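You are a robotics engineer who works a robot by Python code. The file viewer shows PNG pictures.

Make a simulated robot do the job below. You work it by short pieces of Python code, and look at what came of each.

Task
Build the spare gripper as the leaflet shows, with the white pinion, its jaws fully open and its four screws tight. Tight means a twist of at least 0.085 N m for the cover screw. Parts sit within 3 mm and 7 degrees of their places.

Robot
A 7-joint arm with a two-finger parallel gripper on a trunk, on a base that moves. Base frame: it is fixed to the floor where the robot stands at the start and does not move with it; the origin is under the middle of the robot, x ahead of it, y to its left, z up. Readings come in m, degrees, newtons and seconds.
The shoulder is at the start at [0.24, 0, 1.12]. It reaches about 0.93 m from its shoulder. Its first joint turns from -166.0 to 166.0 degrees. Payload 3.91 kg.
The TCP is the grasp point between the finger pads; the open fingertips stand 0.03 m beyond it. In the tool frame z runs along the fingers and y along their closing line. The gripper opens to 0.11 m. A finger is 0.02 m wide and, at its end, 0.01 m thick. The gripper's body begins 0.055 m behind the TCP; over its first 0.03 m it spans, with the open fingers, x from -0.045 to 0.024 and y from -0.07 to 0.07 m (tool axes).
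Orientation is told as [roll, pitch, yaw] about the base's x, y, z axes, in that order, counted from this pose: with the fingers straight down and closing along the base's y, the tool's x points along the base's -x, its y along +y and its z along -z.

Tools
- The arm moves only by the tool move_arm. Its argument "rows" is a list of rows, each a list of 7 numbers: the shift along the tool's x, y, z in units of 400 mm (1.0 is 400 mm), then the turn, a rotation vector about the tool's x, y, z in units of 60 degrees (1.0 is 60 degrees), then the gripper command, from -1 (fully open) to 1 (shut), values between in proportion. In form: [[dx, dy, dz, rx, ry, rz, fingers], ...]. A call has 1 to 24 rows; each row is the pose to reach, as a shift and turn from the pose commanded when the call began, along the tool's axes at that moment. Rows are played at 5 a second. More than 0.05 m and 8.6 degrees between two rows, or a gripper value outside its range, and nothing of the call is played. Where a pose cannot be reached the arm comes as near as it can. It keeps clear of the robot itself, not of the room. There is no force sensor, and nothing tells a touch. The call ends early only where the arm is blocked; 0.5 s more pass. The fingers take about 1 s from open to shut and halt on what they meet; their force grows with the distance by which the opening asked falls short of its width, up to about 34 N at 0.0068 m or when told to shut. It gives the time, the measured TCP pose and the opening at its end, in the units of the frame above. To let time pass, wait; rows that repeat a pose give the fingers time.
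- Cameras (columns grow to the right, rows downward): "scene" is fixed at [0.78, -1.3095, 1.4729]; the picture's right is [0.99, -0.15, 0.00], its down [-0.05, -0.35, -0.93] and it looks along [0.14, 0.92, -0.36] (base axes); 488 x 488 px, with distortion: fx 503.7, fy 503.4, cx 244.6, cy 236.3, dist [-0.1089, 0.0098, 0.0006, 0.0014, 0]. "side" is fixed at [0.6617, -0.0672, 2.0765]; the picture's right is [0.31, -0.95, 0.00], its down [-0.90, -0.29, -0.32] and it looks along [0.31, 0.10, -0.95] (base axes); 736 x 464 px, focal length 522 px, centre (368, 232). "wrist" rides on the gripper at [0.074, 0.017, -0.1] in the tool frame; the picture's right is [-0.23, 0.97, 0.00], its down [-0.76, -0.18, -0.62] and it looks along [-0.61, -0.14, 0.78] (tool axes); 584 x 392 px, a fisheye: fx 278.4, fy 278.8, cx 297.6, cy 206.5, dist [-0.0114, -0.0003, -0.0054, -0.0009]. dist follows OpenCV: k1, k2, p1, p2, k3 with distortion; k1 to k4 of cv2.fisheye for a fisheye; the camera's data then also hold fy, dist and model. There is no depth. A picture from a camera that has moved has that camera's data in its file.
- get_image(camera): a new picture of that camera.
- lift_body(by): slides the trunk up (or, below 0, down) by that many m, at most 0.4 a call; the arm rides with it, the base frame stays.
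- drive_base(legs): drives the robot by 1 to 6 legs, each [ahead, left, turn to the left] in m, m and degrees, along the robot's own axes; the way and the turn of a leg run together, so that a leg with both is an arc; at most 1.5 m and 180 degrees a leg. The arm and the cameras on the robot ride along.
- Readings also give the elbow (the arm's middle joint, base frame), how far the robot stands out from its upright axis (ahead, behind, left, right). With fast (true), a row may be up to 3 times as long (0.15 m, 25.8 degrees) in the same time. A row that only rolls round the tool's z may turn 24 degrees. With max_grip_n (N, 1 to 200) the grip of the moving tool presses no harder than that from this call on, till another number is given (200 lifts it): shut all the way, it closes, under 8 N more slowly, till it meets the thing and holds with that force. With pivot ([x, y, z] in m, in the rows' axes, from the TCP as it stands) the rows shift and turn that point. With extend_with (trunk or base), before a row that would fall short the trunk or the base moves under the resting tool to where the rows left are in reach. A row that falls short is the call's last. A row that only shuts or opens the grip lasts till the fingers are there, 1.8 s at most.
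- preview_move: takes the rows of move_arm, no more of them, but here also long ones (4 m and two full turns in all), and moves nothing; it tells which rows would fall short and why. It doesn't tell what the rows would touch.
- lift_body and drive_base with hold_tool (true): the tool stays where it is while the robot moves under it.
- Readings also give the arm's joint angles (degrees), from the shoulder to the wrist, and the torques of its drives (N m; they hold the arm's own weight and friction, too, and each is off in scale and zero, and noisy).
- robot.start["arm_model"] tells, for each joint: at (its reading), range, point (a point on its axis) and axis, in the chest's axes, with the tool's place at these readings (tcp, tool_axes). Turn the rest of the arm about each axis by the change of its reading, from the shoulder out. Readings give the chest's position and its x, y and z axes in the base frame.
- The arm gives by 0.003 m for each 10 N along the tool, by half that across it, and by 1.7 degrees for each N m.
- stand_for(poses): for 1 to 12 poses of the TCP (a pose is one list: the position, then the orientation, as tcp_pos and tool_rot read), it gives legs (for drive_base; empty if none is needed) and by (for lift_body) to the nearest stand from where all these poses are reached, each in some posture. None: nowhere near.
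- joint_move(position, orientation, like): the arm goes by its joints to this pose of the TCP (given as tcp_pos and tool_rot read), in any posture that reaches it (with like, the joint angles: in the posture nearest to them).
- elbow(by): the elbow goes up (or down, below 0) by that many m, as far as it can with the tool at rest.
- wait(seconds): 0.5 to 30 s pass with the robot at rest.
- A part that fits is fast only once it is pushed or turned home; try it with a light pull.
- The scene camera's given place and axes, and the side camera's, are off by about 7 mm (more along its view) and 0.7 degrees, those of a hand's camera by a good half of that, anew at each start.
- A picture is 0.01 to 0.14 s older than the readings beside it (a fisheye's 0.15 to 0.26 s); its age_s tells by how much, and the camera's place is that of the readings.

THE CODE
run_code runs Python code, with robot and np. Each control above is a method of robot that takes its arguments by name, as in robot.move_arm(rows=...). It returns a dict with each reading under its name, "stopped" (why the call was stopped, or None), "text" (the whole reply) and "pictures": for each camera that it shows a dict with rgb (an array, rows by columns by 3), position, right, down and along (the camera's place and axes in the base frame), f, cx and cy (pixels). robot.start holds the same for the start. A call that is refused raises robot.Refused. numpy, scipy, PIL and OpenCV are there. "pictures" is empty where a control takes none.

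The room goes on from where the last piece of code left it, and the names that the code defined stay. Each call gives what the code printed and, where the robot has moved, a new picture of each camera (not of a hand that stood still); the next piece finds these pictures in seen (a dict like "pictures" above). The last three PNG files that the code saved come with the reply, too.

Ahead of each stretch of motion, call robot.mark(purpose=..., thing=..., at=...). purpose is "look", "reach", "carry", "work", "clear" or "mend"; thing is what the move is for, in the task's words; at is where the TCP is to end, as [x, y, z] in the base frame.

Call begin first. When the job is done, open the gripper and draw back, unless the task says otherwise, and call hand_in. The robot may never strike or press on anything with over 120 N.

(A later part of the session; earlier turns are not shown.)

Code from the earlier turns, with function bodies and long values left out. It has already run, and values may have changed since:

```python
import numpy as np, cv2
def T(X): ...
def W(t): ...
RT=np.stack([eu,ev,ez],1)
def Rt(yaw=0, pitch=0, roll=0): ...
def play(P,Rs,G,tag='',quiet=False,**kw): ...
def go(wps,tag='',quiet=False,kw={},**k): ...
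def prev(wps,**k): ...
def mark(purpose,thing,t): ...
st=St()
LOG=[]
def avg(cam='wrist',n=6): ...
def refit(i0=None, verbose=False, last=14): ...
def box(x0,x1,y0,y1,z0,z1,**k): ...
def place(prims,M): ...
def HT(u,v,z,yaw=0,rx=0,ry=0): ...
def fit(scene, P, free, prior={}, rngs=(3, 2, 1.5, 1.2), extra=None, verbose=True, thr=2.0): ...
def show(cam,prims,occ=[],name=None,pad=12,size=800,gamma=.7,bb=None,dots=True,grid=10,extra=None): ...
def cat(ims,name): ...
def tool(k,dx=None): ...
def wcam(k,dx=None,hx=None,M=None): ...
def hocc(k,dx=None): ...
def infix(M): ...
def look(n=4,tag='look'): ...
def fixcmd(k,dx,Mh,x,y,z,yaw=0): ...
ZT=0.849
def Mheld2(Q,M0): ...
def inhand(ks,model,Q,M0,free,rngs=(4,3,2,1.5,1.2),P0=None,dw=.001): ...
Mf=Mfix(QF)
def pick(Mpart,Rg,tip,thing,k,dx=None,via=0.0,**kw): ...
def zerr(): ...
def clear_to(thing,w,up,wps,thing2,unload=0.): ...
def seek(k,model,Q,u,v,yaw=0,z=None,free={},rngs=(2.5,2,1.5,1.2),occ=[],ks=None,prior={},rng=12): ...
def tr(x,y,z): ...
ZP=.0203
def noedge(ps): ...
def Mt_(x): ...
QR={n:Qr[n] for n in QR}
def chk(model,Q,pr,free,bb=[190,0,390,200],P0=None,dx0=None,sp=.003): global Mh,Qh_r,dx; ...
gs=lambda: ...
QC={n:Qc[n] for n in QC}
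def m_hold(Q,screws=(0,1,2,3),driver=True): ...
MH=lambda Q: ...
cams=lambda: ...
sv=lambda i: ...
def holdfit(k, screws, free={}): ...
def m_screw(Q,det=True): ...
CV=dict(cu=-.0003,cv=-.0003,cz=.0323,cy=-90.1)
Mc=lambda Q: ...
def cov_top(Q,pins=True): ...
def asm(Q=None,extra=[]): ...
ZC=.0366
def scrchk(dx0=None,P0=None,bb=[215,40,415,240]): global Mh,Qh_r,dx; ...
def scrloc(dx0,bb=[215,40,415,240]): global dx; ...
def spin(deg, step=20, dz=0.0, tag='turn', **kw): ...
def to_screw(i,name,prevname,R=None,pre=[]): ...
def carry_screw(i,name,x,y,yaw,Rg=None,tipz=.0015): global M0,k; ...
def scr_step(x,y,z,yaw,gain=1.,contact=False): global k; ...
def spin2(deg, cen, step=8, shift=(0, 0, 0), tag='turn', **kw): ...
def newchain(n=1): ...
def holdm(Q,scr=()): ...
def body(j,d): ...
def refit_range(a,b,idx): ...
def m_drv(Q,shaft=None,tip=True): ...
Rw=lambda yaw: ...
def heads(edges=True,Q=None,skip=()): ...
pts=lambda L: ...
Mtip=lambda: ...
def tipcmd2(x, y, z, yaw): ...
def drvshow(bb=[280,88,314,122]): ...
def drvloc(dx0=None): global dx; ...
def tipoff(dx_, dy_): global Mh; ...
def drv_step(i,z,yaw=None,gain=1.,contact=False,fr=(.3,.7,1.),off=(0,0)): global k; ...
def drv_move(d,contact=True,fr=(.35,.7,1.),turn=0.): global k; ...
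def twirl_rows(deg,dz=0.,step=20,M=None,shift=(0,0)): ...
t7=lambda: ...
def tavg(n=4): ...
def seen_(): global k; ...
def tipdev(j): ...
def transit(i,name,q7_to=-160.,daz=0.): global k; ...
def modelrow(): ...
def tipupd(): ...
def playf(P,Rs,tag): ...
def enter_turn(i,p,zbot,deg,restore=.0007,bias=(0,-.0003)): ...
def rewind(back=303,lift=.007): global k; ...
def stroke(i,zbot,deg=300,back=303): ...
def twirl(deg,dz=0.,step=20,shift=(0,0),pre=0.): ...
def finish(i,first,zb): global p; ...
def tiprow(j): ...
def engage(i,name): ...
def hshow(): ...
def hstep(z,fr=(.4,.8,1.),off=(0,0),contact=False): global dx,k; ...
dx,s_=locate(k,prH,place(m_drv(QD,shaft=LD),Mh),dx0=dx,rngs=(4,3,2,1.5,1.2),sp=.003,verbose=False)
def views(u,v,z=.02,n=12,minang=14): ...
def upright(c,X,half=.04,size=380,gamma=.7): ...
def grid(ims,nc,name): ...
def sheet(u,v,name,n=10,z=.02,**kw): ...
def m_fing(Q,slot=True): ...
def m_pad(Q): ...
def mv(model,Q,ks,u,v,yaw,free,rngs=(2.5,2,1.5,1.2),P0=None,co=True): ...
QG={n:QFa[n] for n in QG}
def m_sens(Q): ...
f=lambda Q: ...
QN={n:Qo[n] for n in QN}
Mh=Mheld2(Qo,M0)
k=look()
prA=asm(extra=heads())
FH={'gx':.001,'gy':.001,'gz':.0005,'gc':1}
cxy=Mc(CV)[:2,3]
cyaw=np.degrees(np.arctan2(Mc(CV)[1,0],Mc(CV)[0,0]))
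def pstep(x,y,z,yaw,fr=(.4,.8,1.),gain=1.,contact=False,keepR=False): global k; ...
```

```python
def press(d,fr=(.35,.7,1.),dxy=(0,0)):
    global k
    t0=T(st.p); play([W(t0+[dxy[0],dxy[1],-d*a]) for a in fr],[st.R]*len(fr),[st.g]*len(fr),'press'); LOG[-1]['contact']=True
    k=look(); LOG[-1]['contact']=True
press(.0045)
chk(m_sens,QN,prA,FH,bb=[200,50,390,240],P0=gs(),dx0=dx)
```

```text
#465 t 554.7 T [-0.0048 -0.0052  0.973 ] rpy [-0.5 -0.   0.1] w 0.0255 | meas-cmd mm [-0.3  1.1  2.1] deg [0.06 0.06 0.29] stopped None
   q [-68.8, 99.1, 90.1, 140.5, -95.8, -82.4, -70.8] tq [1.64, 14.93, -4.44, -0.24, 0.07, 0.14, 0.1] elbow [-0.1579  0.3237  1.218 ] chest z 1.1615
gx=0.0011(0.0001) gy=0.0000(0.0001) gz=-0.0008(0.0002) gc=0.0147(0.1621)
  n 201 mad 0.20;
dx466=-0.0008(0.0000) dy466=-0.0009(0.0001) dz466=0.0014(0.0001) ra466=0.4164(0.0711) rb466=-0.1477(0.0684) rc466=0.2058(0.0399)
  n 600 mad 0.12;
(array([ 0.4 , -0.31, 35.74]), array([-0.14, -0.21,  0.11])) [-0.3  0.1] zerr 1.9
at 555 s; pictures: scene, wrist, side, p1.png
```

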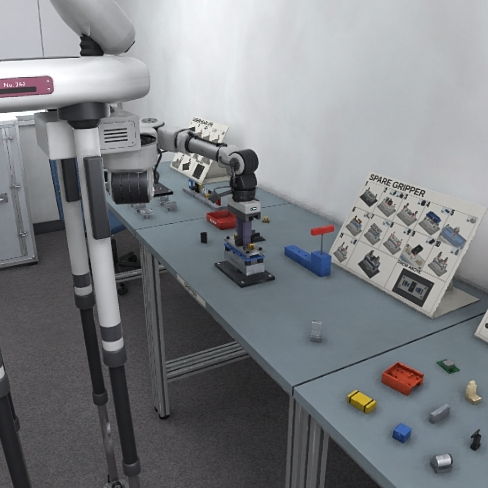

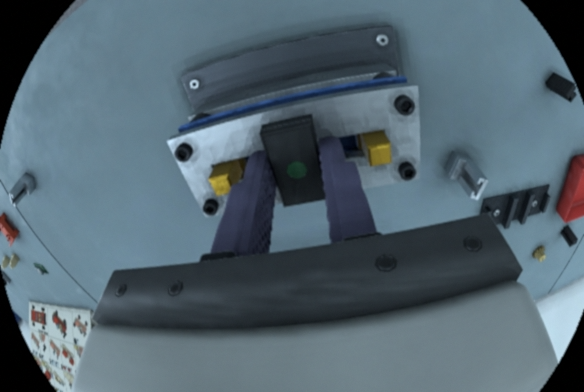

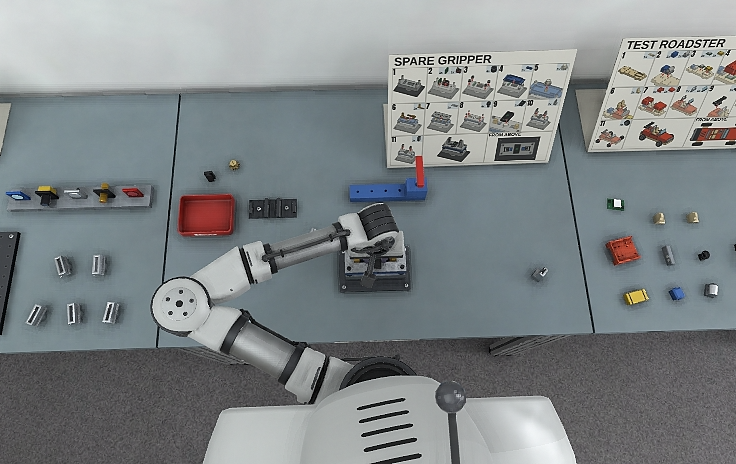

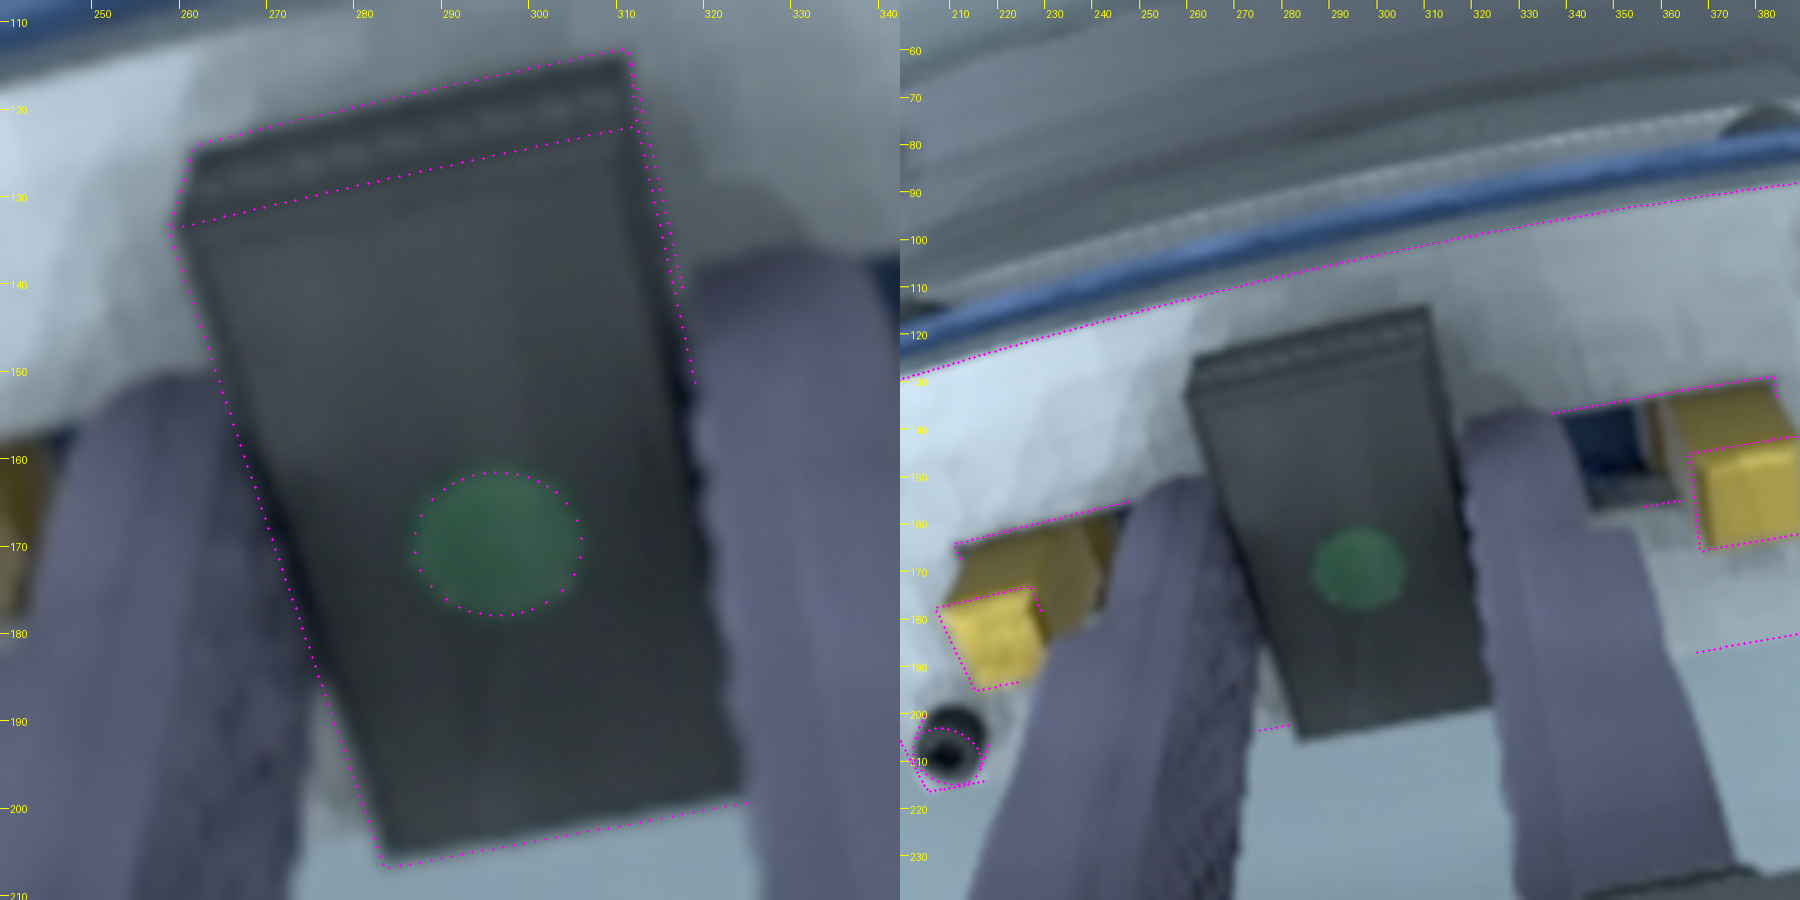

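```python
press(.003,fr=(.5,1.))
chk(m_sens,QN,prA,FH,bb=[200,50,390,240],P0=gs(),dx0=dx)
```

```text
#467 t 555.7 T [-0.0048 -0.0067  0.974 ] rpy [-0.4  0.   0.1] w 0.0255 | meas-cmd mm [-0.2 -0.5  6.1] deg [0.16 0.06 0.29] stopped None
   q [-68.7, 99.1, 90.3, 140.4, -95.7, -82.5, -70.9] tq [1.48, 13.93, -3.59, 0.17, 0.15, 0.06, 0.13] elbow [-0.1562  0.3197  1.2179] chest z 1.1617
gx=0.0011(0.0001) gy=0.0000(0.0001) gz=-0.0007(0.0002) gc=0.0389(0.1625)
  n 205 mad 0.20;
dx468=-0.0008(0.0000) dy468=-0.0009(0.0001) dz468=0.0039(0.0001) ra468=0.4419(0.0711) rb468=-0.1110(0.0678) rc468=0.1725(0.0395)
  n 606 mad 0.18;
(array([ 0.42, -0.26, 35.27]), array([-0.12, -0.17,  0.11])) [ 1.4 -0.9] zerr 5.1
at 556 s; pictures: scene, wrist, side, p1.png
```

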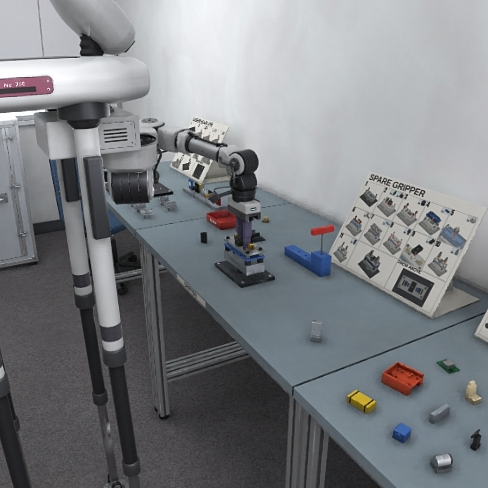

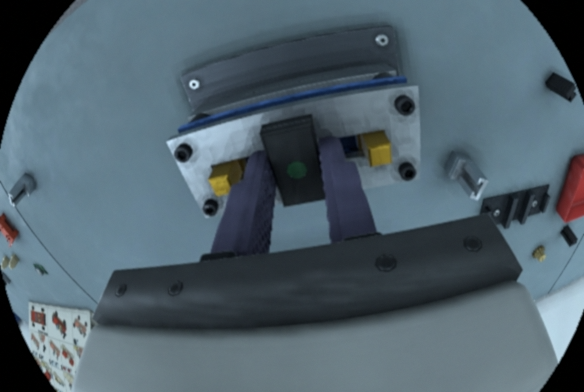

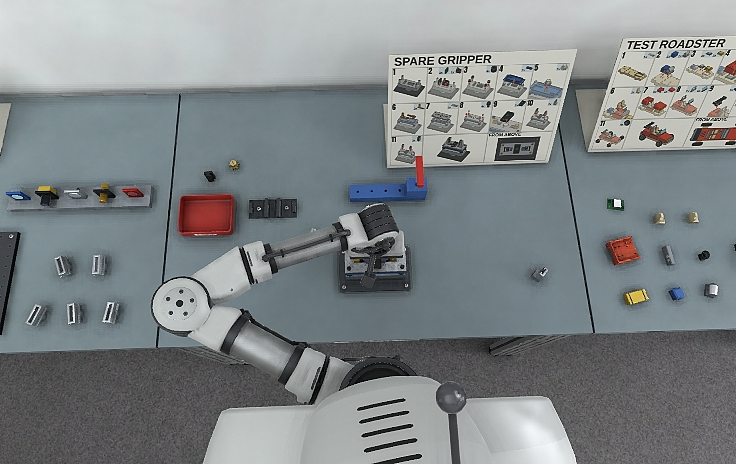

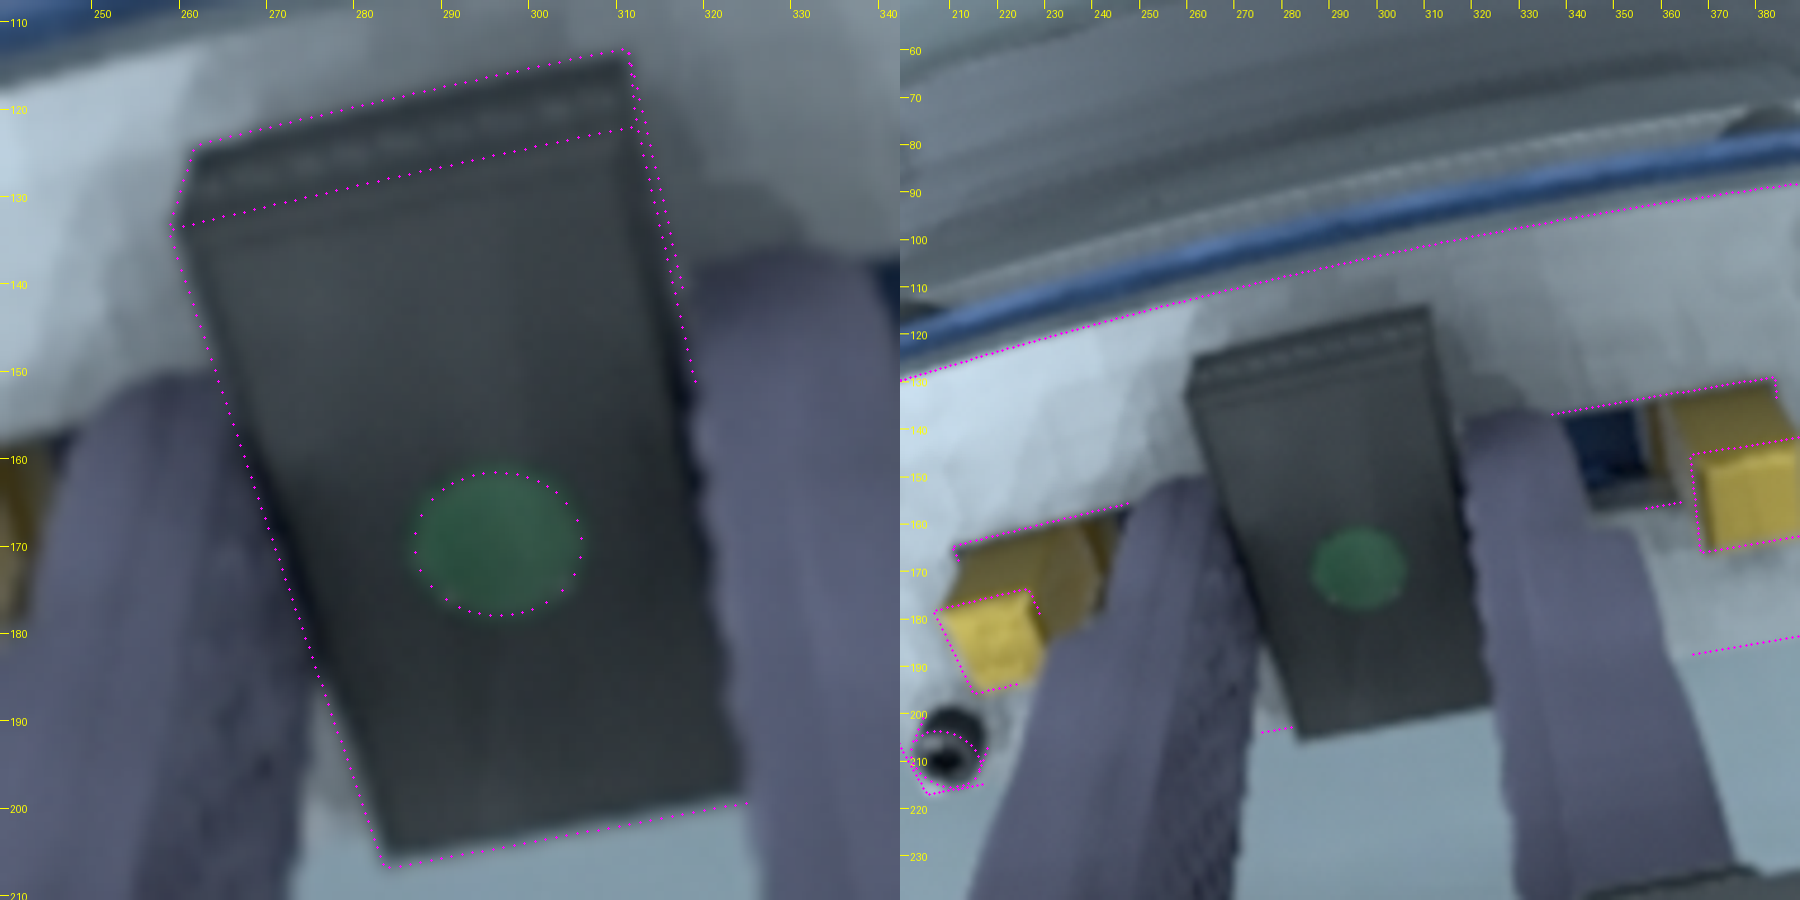

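```python
t0=T(st.p)
wps=[((-.015,-.12,1.035),Rt(-40),.04),((-.032,-.401,.985),Rt(-130),.04),((-.032,-.401,.958),Rt(-130),.04)]
prev([(t0+[0,0,.045],None)]+wps,blend=.02)
clear_to('palm sensor',.034,.045,wps,'finger',unload=.004); k=look(); refit()
Qf,S=seek(k,m_fing,QG,-.032,-.401,50,free={'yaw':8})
cat([show(*S[0],size=800,pad=8),show(*S[0],size=800,pad=8,dots=False)],'p1.png')
```

```text
23 rows; every row is in reach
#470 t 562.1 T [-0.0322 -0.4012  0.9595] rpy [  -0.1    0.1 -130. ] w 0.0404 | meas-cmd mm [-0.2 -0.2  1.5] deg [0.14 0.01 0.  ] stopped None
   q [2.9, 93.8, 92.9, 105.7, -92.9, -86.3, 22.2] tq [-0.1, 22.38, -8.28, 0.58, 0.02, 0.22, -0.05] elbow [ 0.0435 -0.0476  1.1827] chest z 1.162
coarse [ 1.5 -0.5]
u=-0.0314(0.0001) v=-0.4017(0.0001) yaw=47.8308(0.4290)
  n 155 mad 0.20;
at 563 s; pictures: scene, wrist, side, p1.png
```

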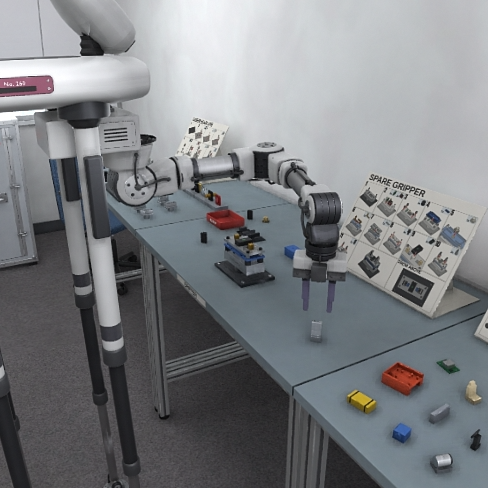

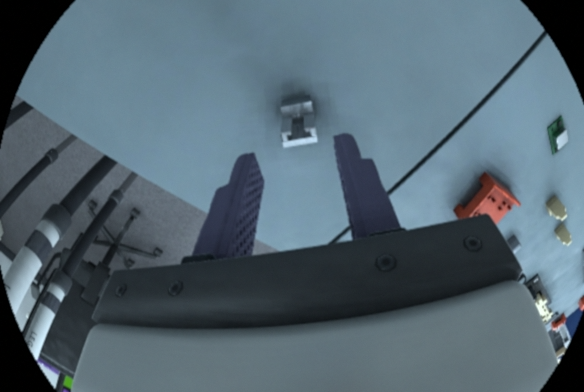

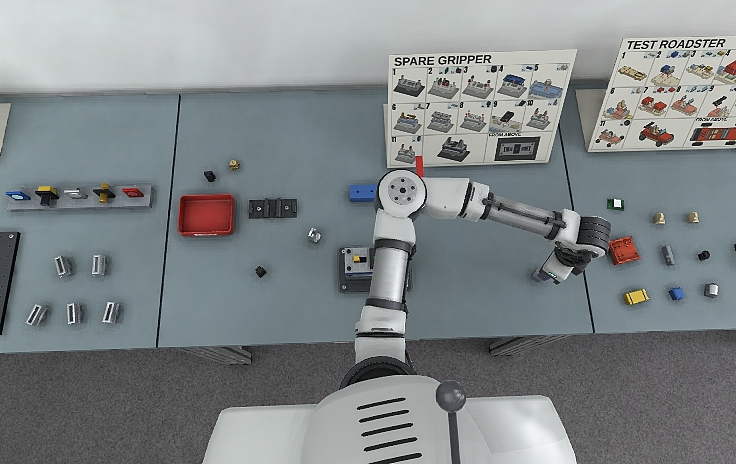

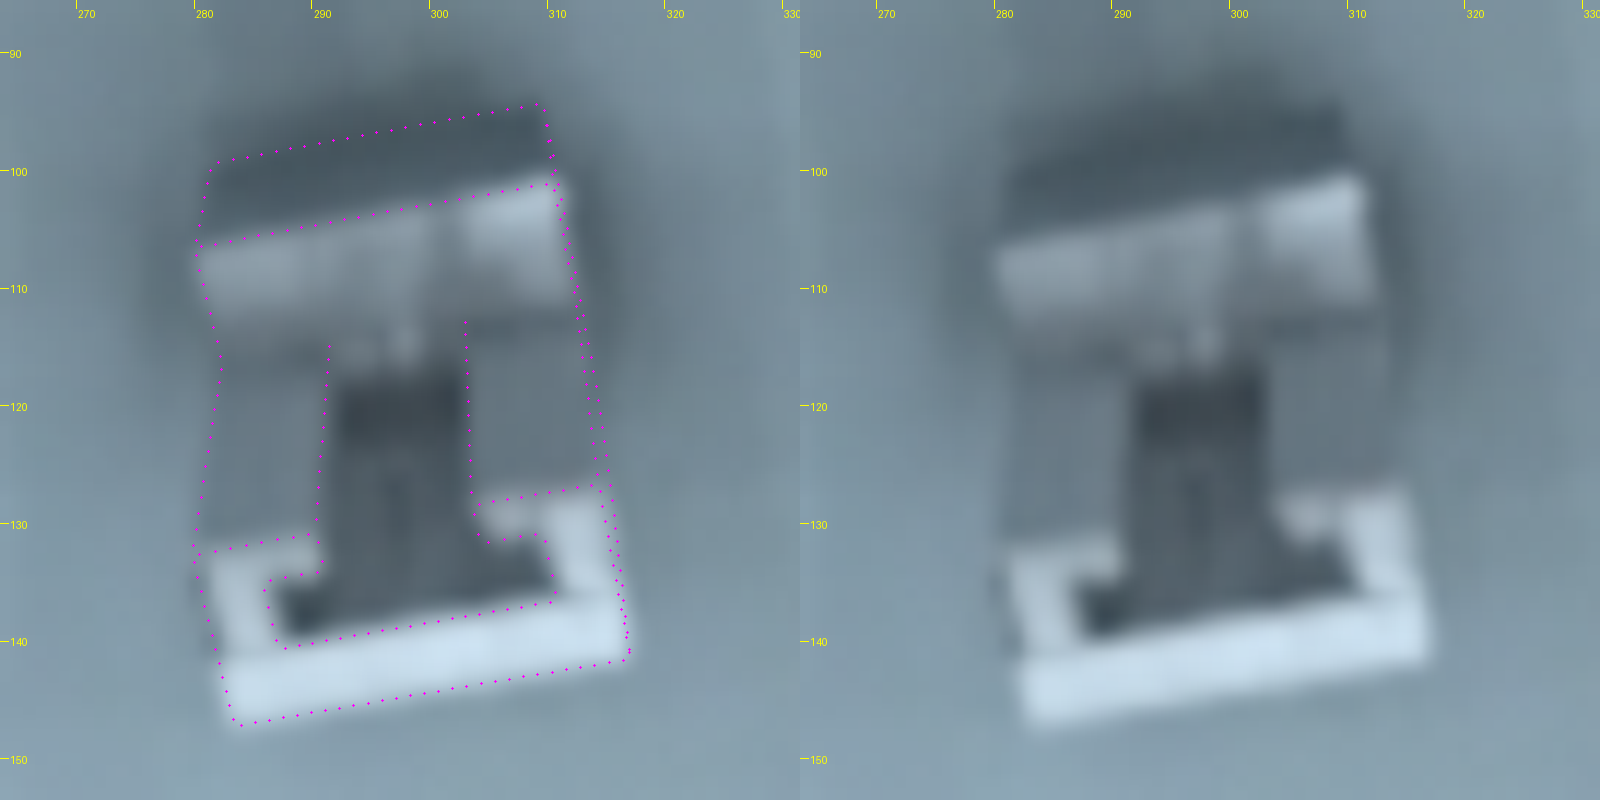

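```python
Mp=HT(Qf['u'],Qf['v'],ZT,Qf['yaw']); kS=k
M0=pick(Mp,Rt(Qf['yaw']-180),T((Mp@np.array([-.002,0,.022,1]))[:3]),'finger',k); LOG[-1]['contact']=True
k=len(LOG)-1; avg(n=4)
Qh_r,s1=inhand([k],m_fing,QG,M0,{'gx':.002,'gy':.002,'gz':.002,'gc':2,'gb':1,'ga':.5},rngs=(4,3,2,1.5,1.2)); Mh=Mheld2(Qh_r,M0)
cat([show(*s1[0],size=800,pad=8),show(*s1[0],size=800,pad=8,dots=False)],'p1.png')
```

```text
#473 t 564.8 T [-0.0334 -0.4028  0.9004] rpy [   0.3    0.1 -132.1] w 0.0216 | meas-cmd mm [-0.7  0.4 -0.6] deg [-0.13 -0.29  0.07] stopped None
   q [3.6, 89.6, 98.0, 105.0, -87.2, -82.3, 23.9] tq [0.42, 22.45, -8.4, 0.91, 0.04, 0.01, 0.1] elbow [ 0.0469 -0.0496  1.1543] chest z 1.1621
gx=-0.0001(0.0002) gy=0.0000(0.0001) gz=-0.0006(0.0005) gc=-1.0802(0.4747) gb=0.0582(0.3313) ga=0.2836(0.1955)
  n 180 mad 0.37;
at 565 s; pictures: scene, wrist, side, p1.png
```

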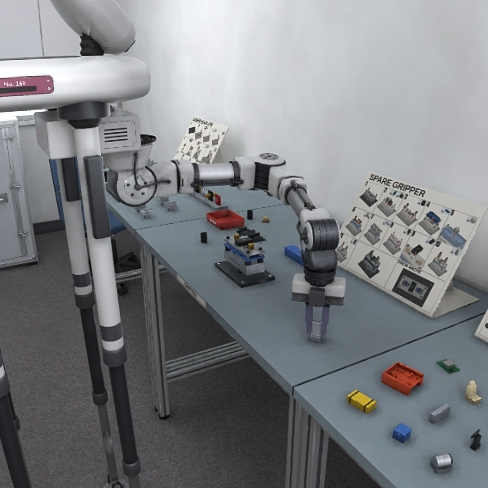

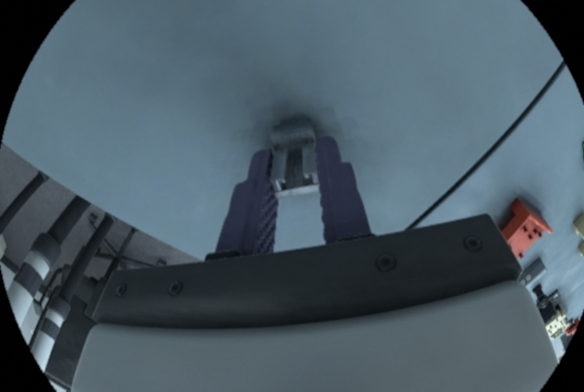

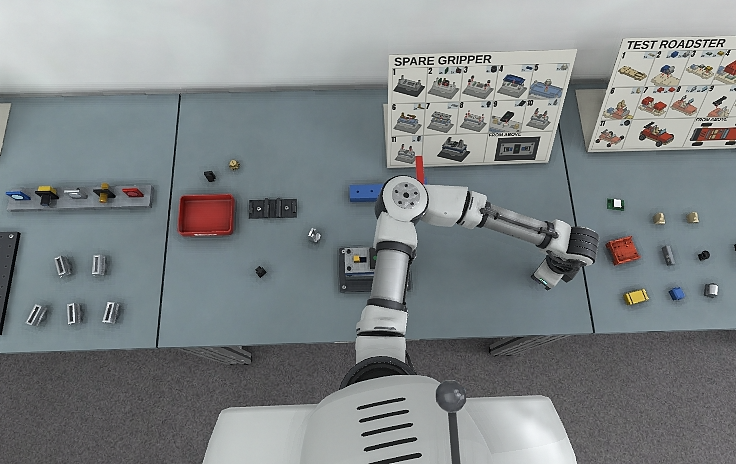

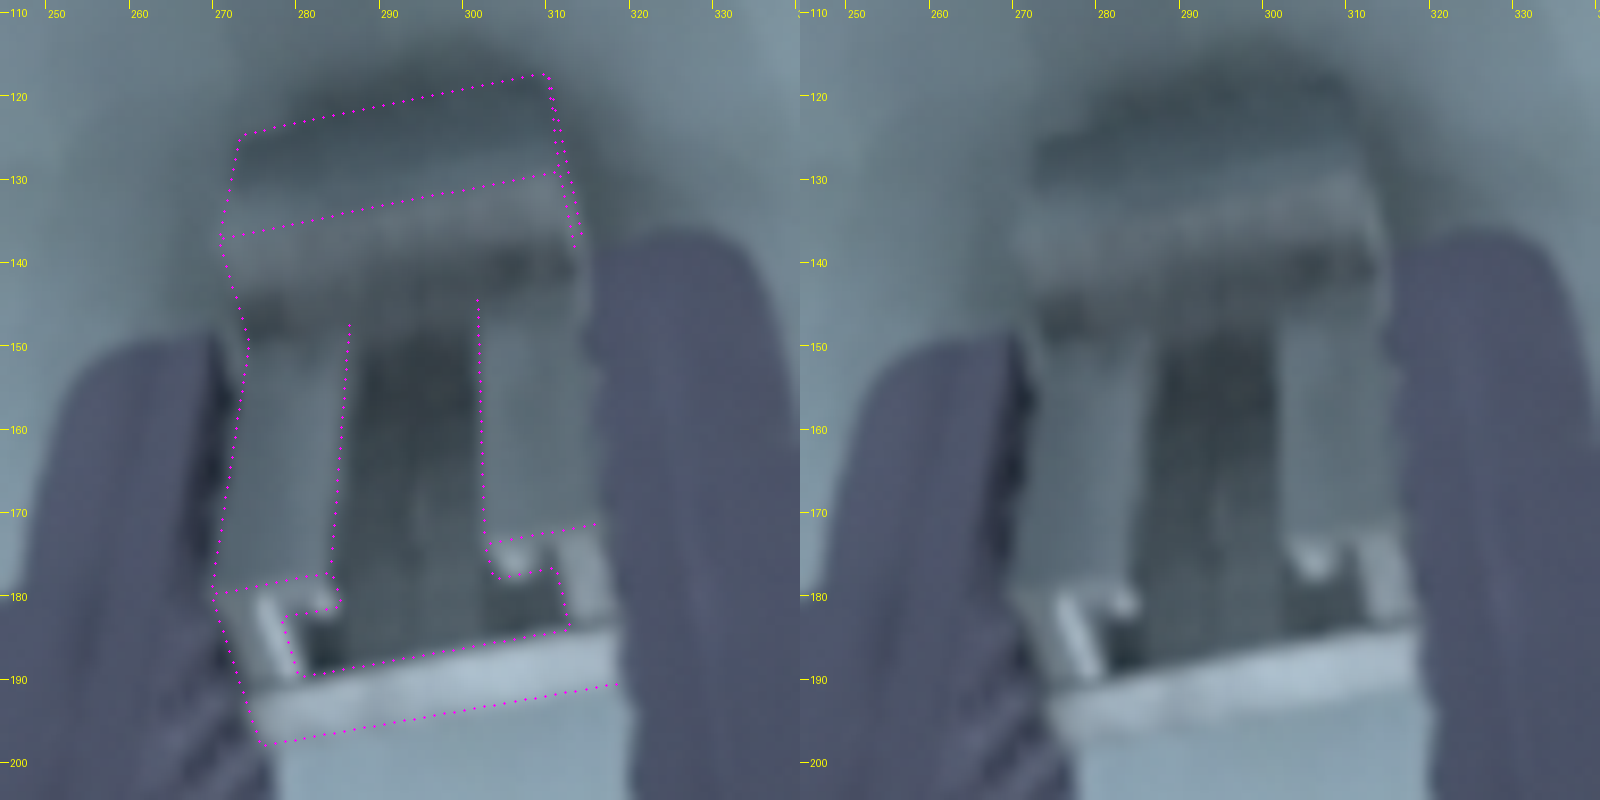

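```python
ZK=ZP+QR['kH']; print(ZK)
def posts(Q): return [box(Q['px%d'%i]-Q['pw'],Q['px%d'%i]+Q['pw'],Q['py%d'%i]-Q['pw'],Q['py%d'%i]+Q['pw'],.034,Q['pz'],use='tv') for i in(0,1)]
ksp=[460,462,464,466,448,446,442]
f=lambda Q:[(wcam(j,LOG[j]['dx']),place(posts(Q),Mf),hocc(j,LOG[j]['dx'])+noedge(asm()[-1:])+place(noedge([box(-.029,.029,-.069,-.0488,.03,ZC),box(-.029,.029,.0488,.069,.03,ZC),box(-.029,-.007,-.069,.069,.03,ZC),box(.007,.029,-.069,.069,.03,ZC)]),Mf)) for j in ksp]
QK=fit(f,dict(px0=0,py0=-.042,px1=0,py1=.042,pw=.006,pz=ZK),dict(px0=.001,py0=.001,px1=.001,py1=.001,pw=.0005,pz=.001),rngs=(2,1.5,1.2))
grid([show(*s,size=470,pad=5,grid=0).resize((470,470)) for s in f(QK)[:4]],4,'p2.png')
tS,RS=fixcmd(k,None,Mh,0,-.042,ZK+.008,90); t0=T(st.p); print(tS)
wps=[(t0+[0,0,.05],None),(tS+[-.004,-.12,.03],Rt(-100)),(tS+[0,0,.025],RS),(tS,RS)]
prev(wps,blend=.04)
```

```text
0.04935844593927077
px0=0.0000(0.0001) py0=-0.0417(0.0001) px1=-0.0002(0.0001) py1=0.0422(0.0000) pw=0.0059(0.0000) pz=0.0497(0.0001)
  n 80 mad 0.21;  n 92 mad 0.27;  n 88 mad 0.13;  n 92 mad 0.21;  n 53 mad 0.30;  n 51 mad 0.27;  n 59 mad 0.62;
[-0.0048 -0.0509  1.0123]
14 rows; every row is in reach
at 565 s; pictures: scene, wrist, side, p2.png
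```

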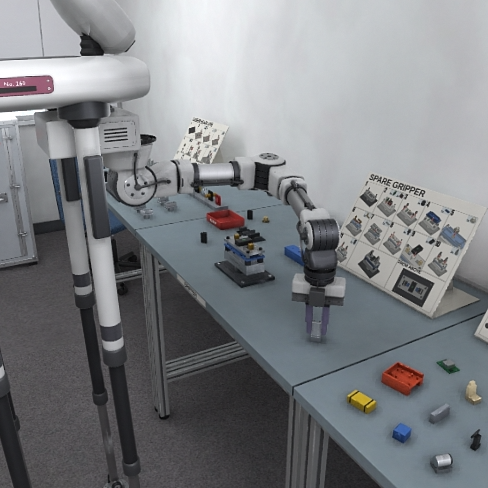

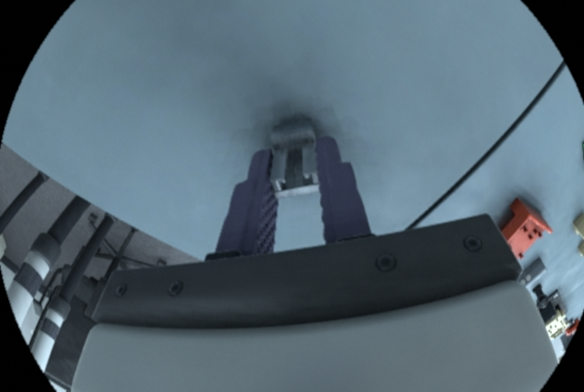

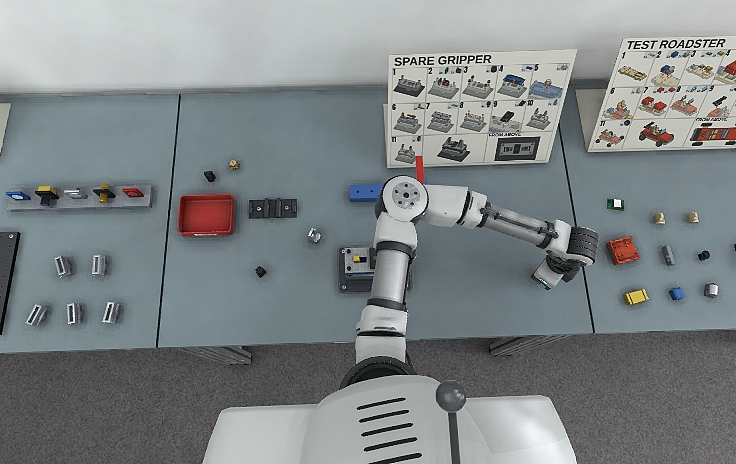

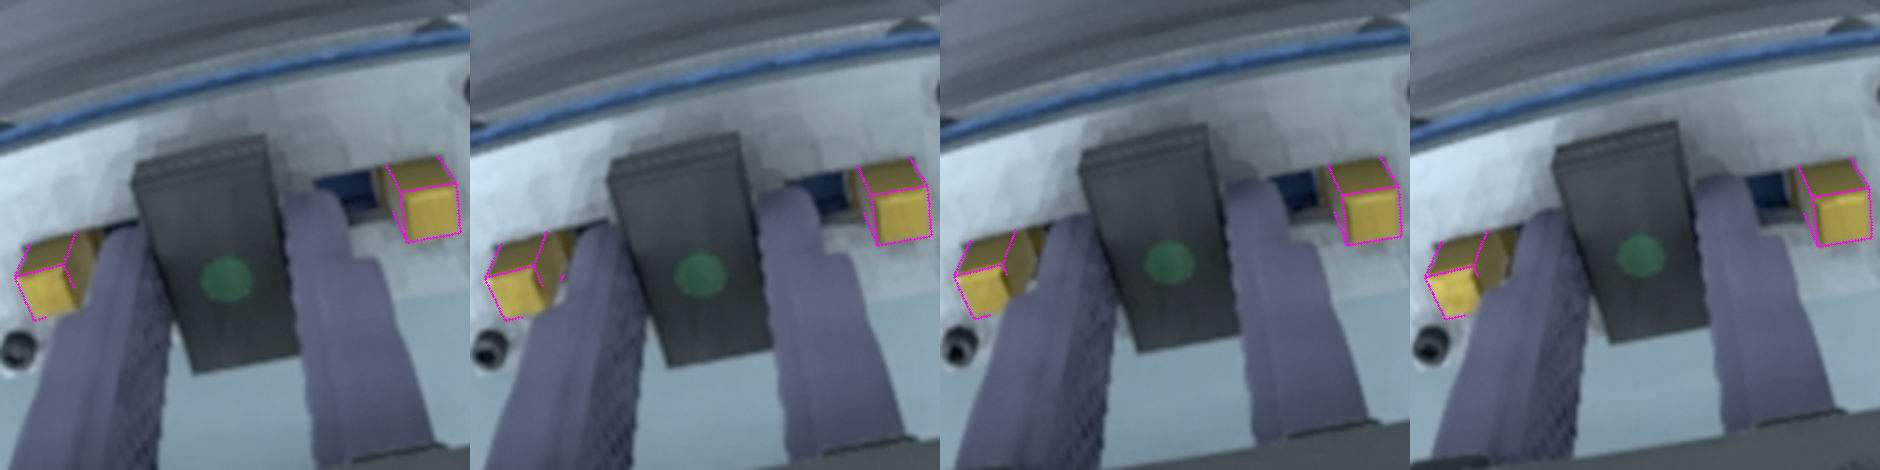

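```python
mark('carry','finger',tS); go(wps,'carry',blend=.04); k=look(); refit()
SENS=place(m_sens(QN),tr(cxy[0],cxy[1],ZC-.0003))
prA=asm(extra=heads()+SENS); FH={'gx':.001,'gy':.001,'gz':.0005,'gc':.7,'gb':.5}
Qh_r['gc']*=.3
chk(m_fing,QG,prA,FH,bb=[200,10,390,200],P0=gs())
```

```text
#474 t 568.1 T [-0.004  -0.0509  1.0132] rpy [  0.5  -0.2 -89. ] w 0.0216 | meas-cmd mm [ 0.8 -0.   0.9] deg [-0.25 -0.22  0.  ] stopped None
   q [-60.1, 94.1, 82.1, 139.5, -98.2, -91.7, 9.8] tq [0.27, 15.86, -6.24, 0.28, 0.22, 0.12, -0.02] elbow [-0.1071  0.2946  1.197 ] chest z 1.169
gx=0.0002(0.0001) gy=0.0000(0.0001) gz=0.0002(0.0003) gc=-0.2355(0.3100) gb=0.0108(0.1796)
  n 197 mad 0.20;
coarse [0.5 0. ]
dx475=-0.0010(0.0001) dy475=-0.0001(0.0001) dz475=-0.0006(0.0001) ra475=0.2399(0.0875) rb475=-0.4197(0.0969) rc475=-0.1712(0.0432)
  n 563 mad 0.14;
(array([ -0.55, -41.54,  57.64]), array([-0.48, -0.25, 90.67])) [ 0.2 -0.2] zerr 1.1
at 569 s; pictures: scene, wrist, side, p1.png
```

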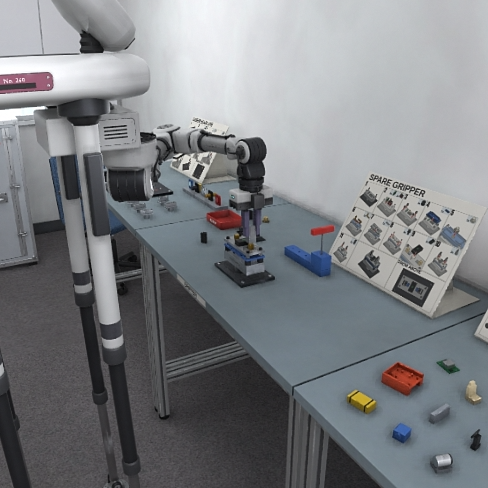

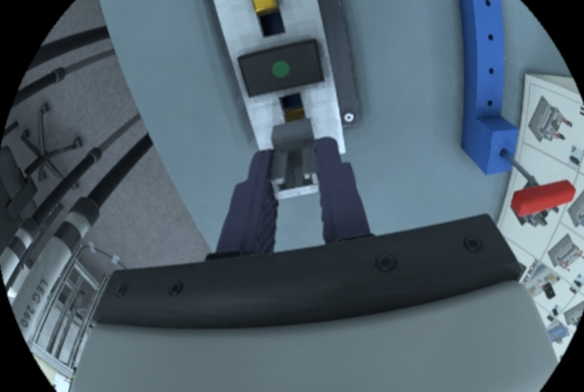

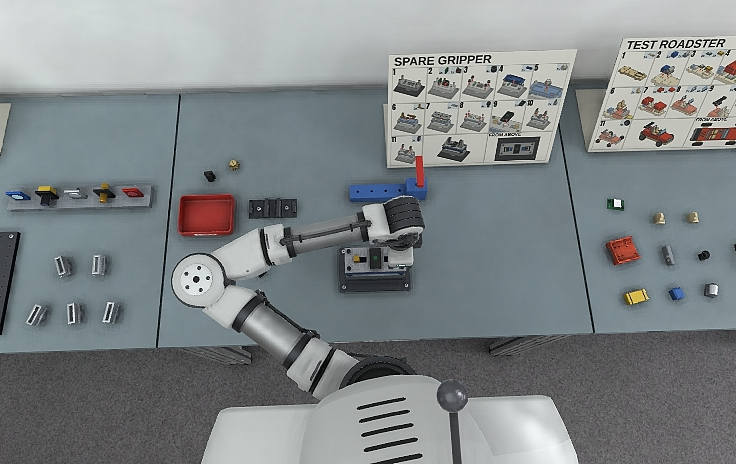

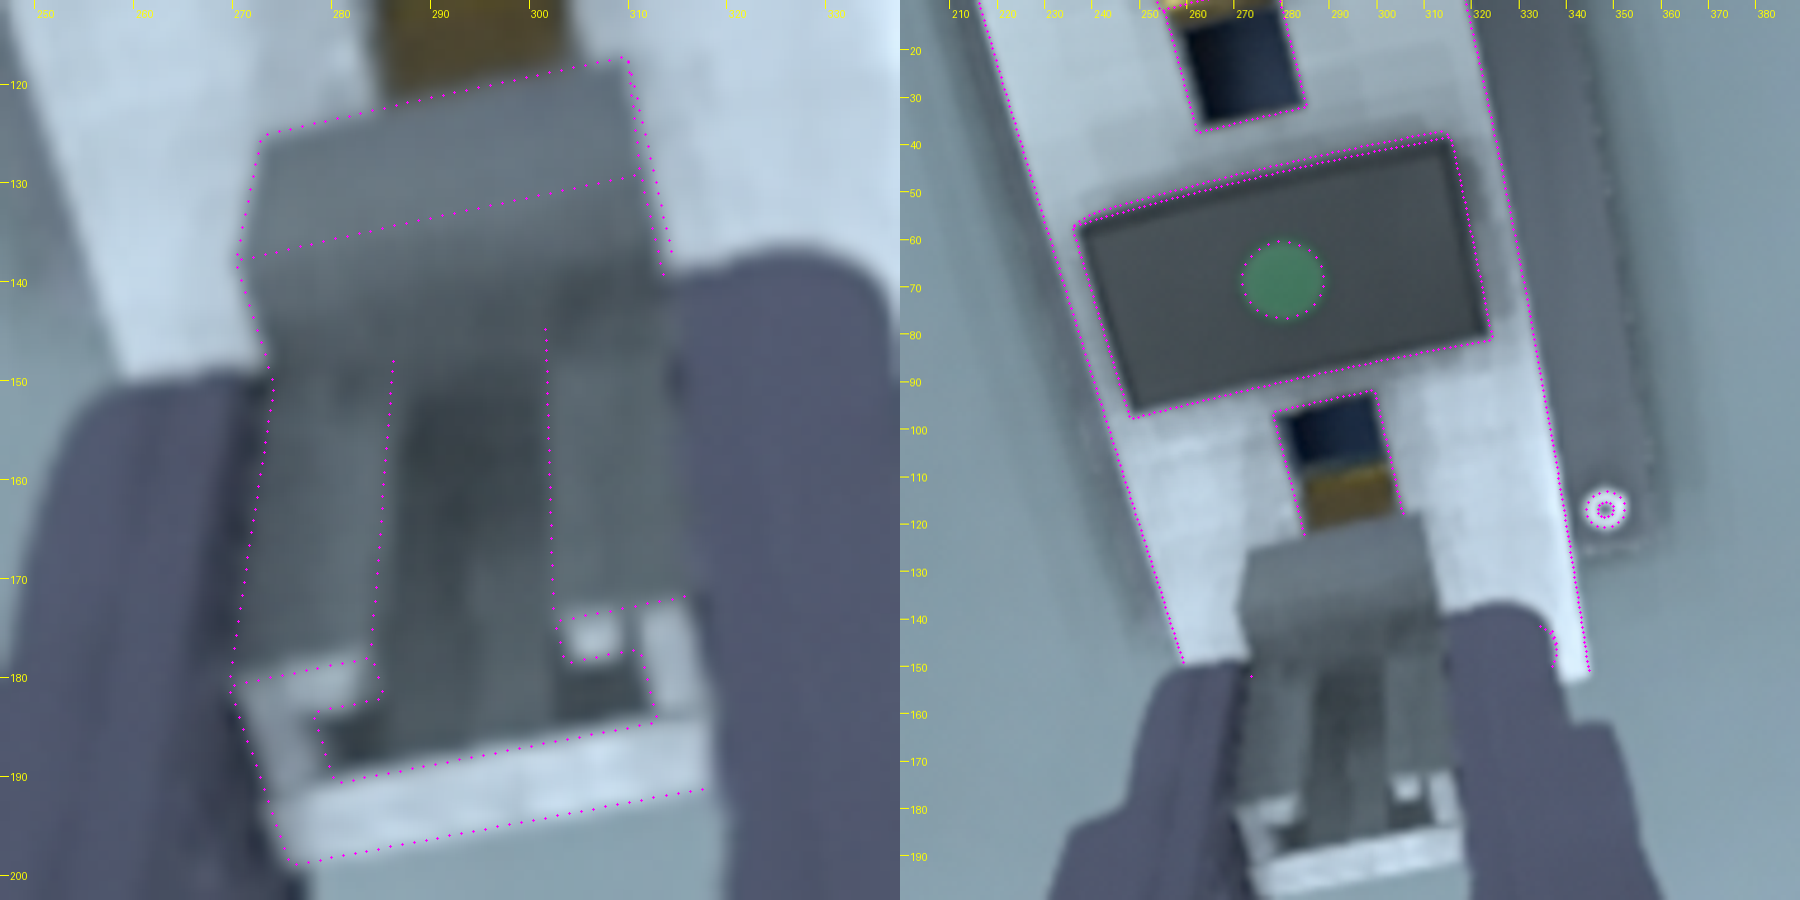

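```python
pstep(0,-.0419,ZK+.0022,90)
chk(m_fing,QG,prA,FH,bb=[200,10,390,200],P0=gs(),dx0=dx)
```

```text
#476 t 570.2 T [-0.0037 -0.0512  1.0062] rpy [ -0.1  -0.5 -89.5] w 0.0216 | meas-cmd mm [ 0.1 -0.3  0. ] deg [-0.27 -0.04  0.18] stopped None
   q [-60.0, 93.5, 83.1, 139.0, -97.8, -91.6, 10.7] tq [0.67, 16.41, -6.65, 0.22, 0.04, 0.09, -0.04] elbow [-0.1064  0.2936  1.1946] chest z 1.169
gx=0.0001(0.0001) gy=-0.0000(0.0001) gz=0.0001(0.0003) gc=-0.2706(0.3051) gb=-0.0450(0.1823)
  n 195 mad 0.22;
dx477=-0.0006(0.0001) dy477=0.0001(0.0001) dz477=-0.0008(0.0001) ra477=0.2380(0.0874) rb477=-0.3542(0.0954) rc477=0.0013(0.0439)
  n 533 mad 0.17;
(array([  0.33, -41.77,  51.23]), array([ 0.07, -0.05, 90.14])) [ 0.1 -0.2] zerr 0.2
at 571 s; pictures: scene, wrist, side, p1.png
```

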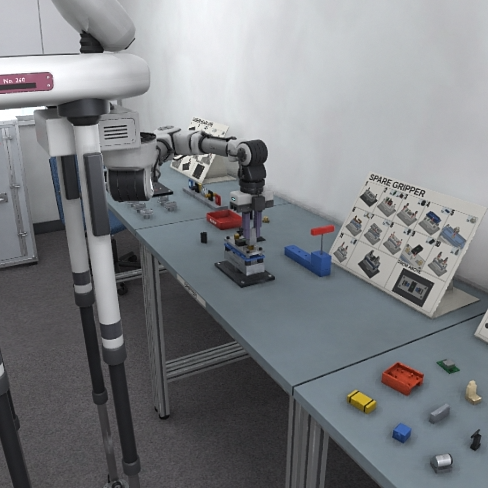

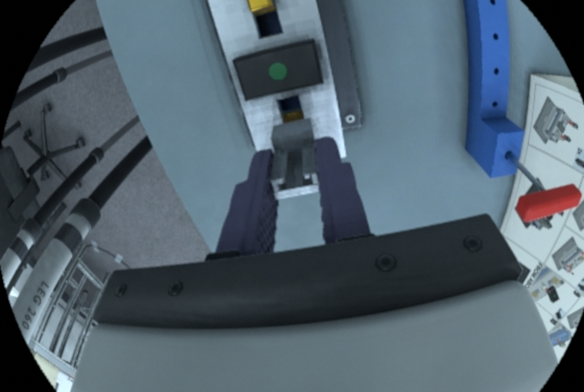

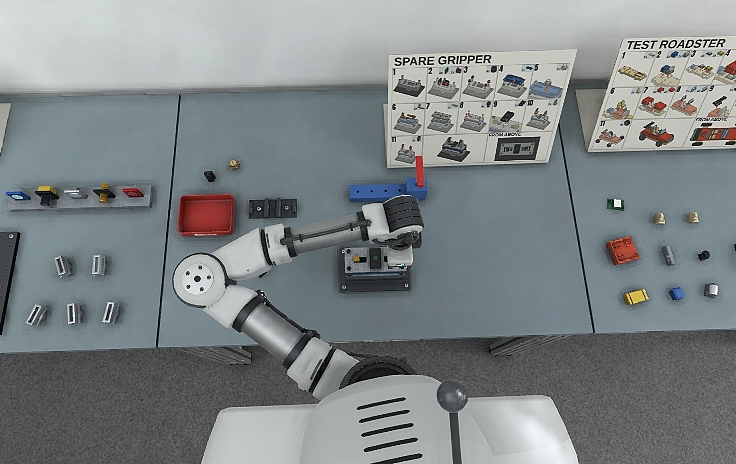

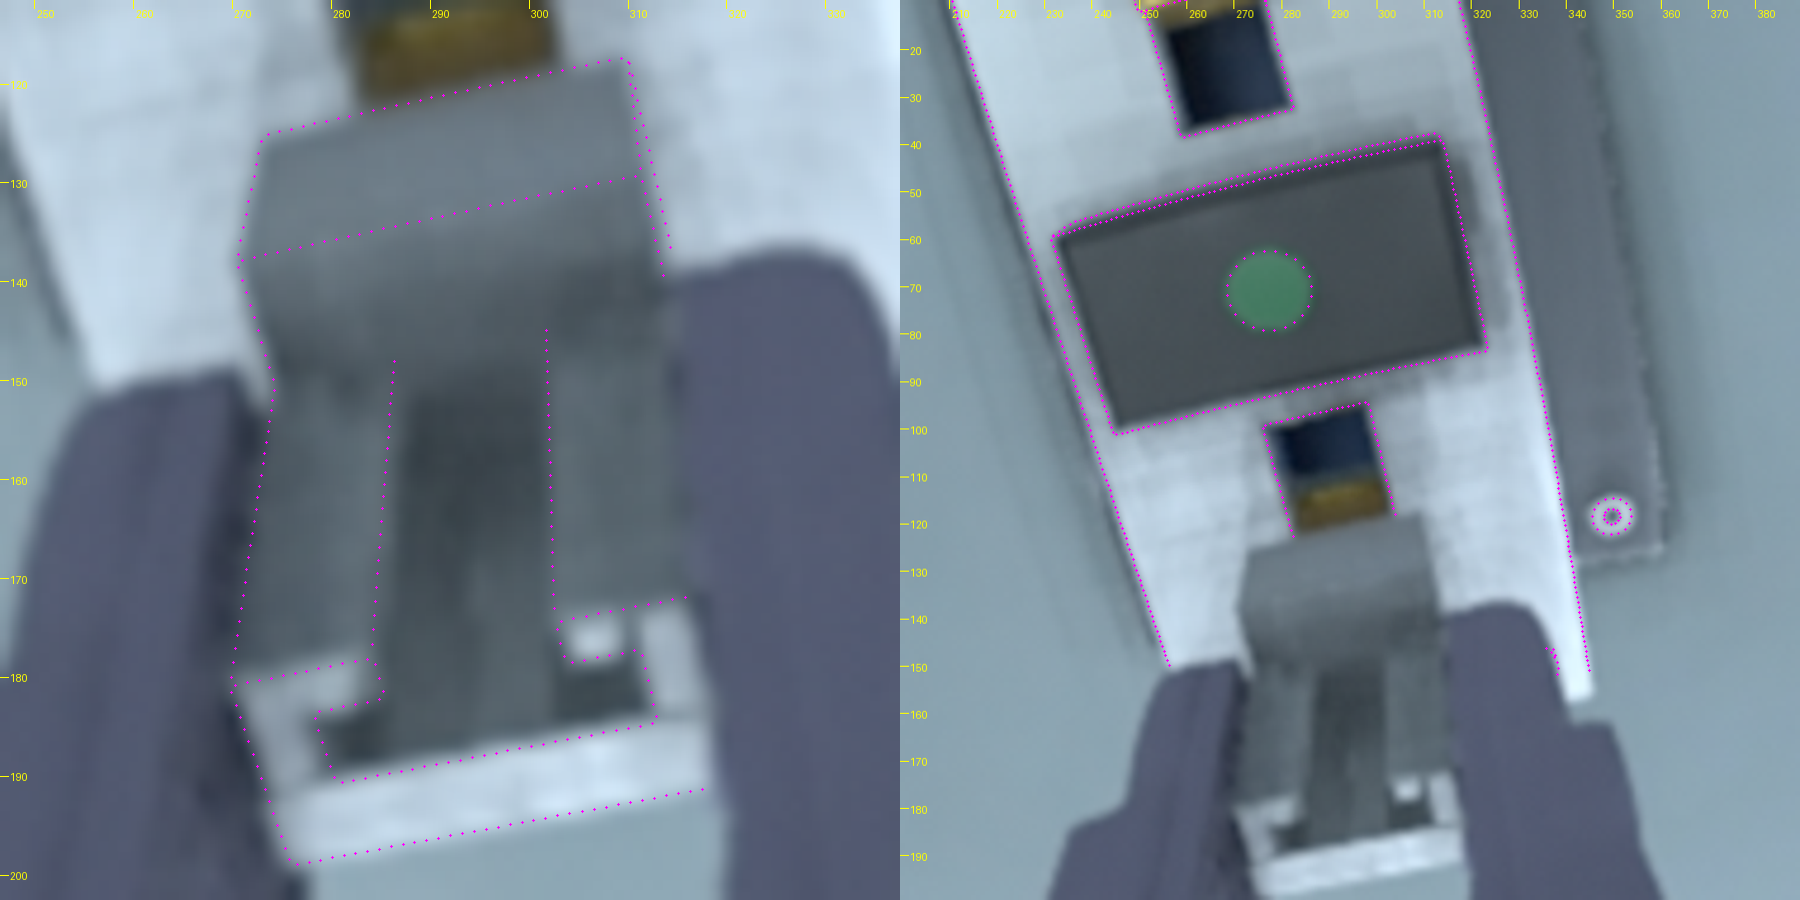

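```python
mark('work','finger',T(st.p)+[0,0,-.016])
t0=T(st.p); c=np.array([-.0002,-.0002,0])
play([W(t0+c+[0,0,-z]) for z in (.002,.0045,.007)],[st.R]*3,[st.g]*3,'insert'); LOG[-1]['contact']=True; print(zerr())
if zerr()<.003:
    play([W(t0+c+[0,0,-z]) for z in (.010,.013,.015)],[st.R]*3,[st.g]*3,'insert'); LOG[-1]['contact']=True
k=look(); LOG[-1]['contact']=True
chk(m_fing,QG,prA,FH,bb=[200,10,390,200],P0=gs(),dx0=dx)
```

```text
#478 t 571.6 T [-0.0038 -0.0504  1.0016] rpy [ -0.2  -0.4 -89.6] w 0.0216 | meas-cmd mm [0.2 0.7 2.4] deg [-0.17  0.06  0.08] stopped None
   q [-59.9, 93.1, 84.0, 139.2, -96.8, -91.3, 10.6] tq [0.14, 15.97, -5.31, 0.34, 0.06, 0.11, 0.01] elbow [-0.1079  0.2972  1.1936] chest z 1.1691
0.0022286702739536812
#479 t 572.5 T [-0.0018 -0.0507  0.9948] rpy [ -0.1  -0.6 -89.6] w 0.0216 | meas-cmd mm [2.3 0.4 3.6] deg [-0.37 -0.04  0.08] stopped None
   q [-60.0, 92.5, 85.0, 139.3, -95.7, -90.9, 10.8] tq [-0.16, 14.98, -4.56, 0.13, 0.23, -0.32, -0.02] elbow [-0.108   0.298   1.1871] chest z 1.1691
gx=-0.0000(0.0001) gy=0.0000(0.0001) gz=0.0002(0.0003) gc=-0.1571(0.3148) gb=0.1621(0.1911)
  n 185 mad 0.20;
dx480=-0.0006(0.0001) dy480=0.0001(0.0001) dz480=0.0025(0.0001) ra480=0.1635(0.0829) rb480=-0.2632(0.0920) rc480=-0.0910(0.0448)
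  n 528 mad 0.12;
(array([  0.02, -42.25,  39.56]), array([ 0.16,  0.23, 90.16])) [-0.2 -1.7] zerr 3.3
at 573 s; pictures: scene, wrist, side, p1.png
```

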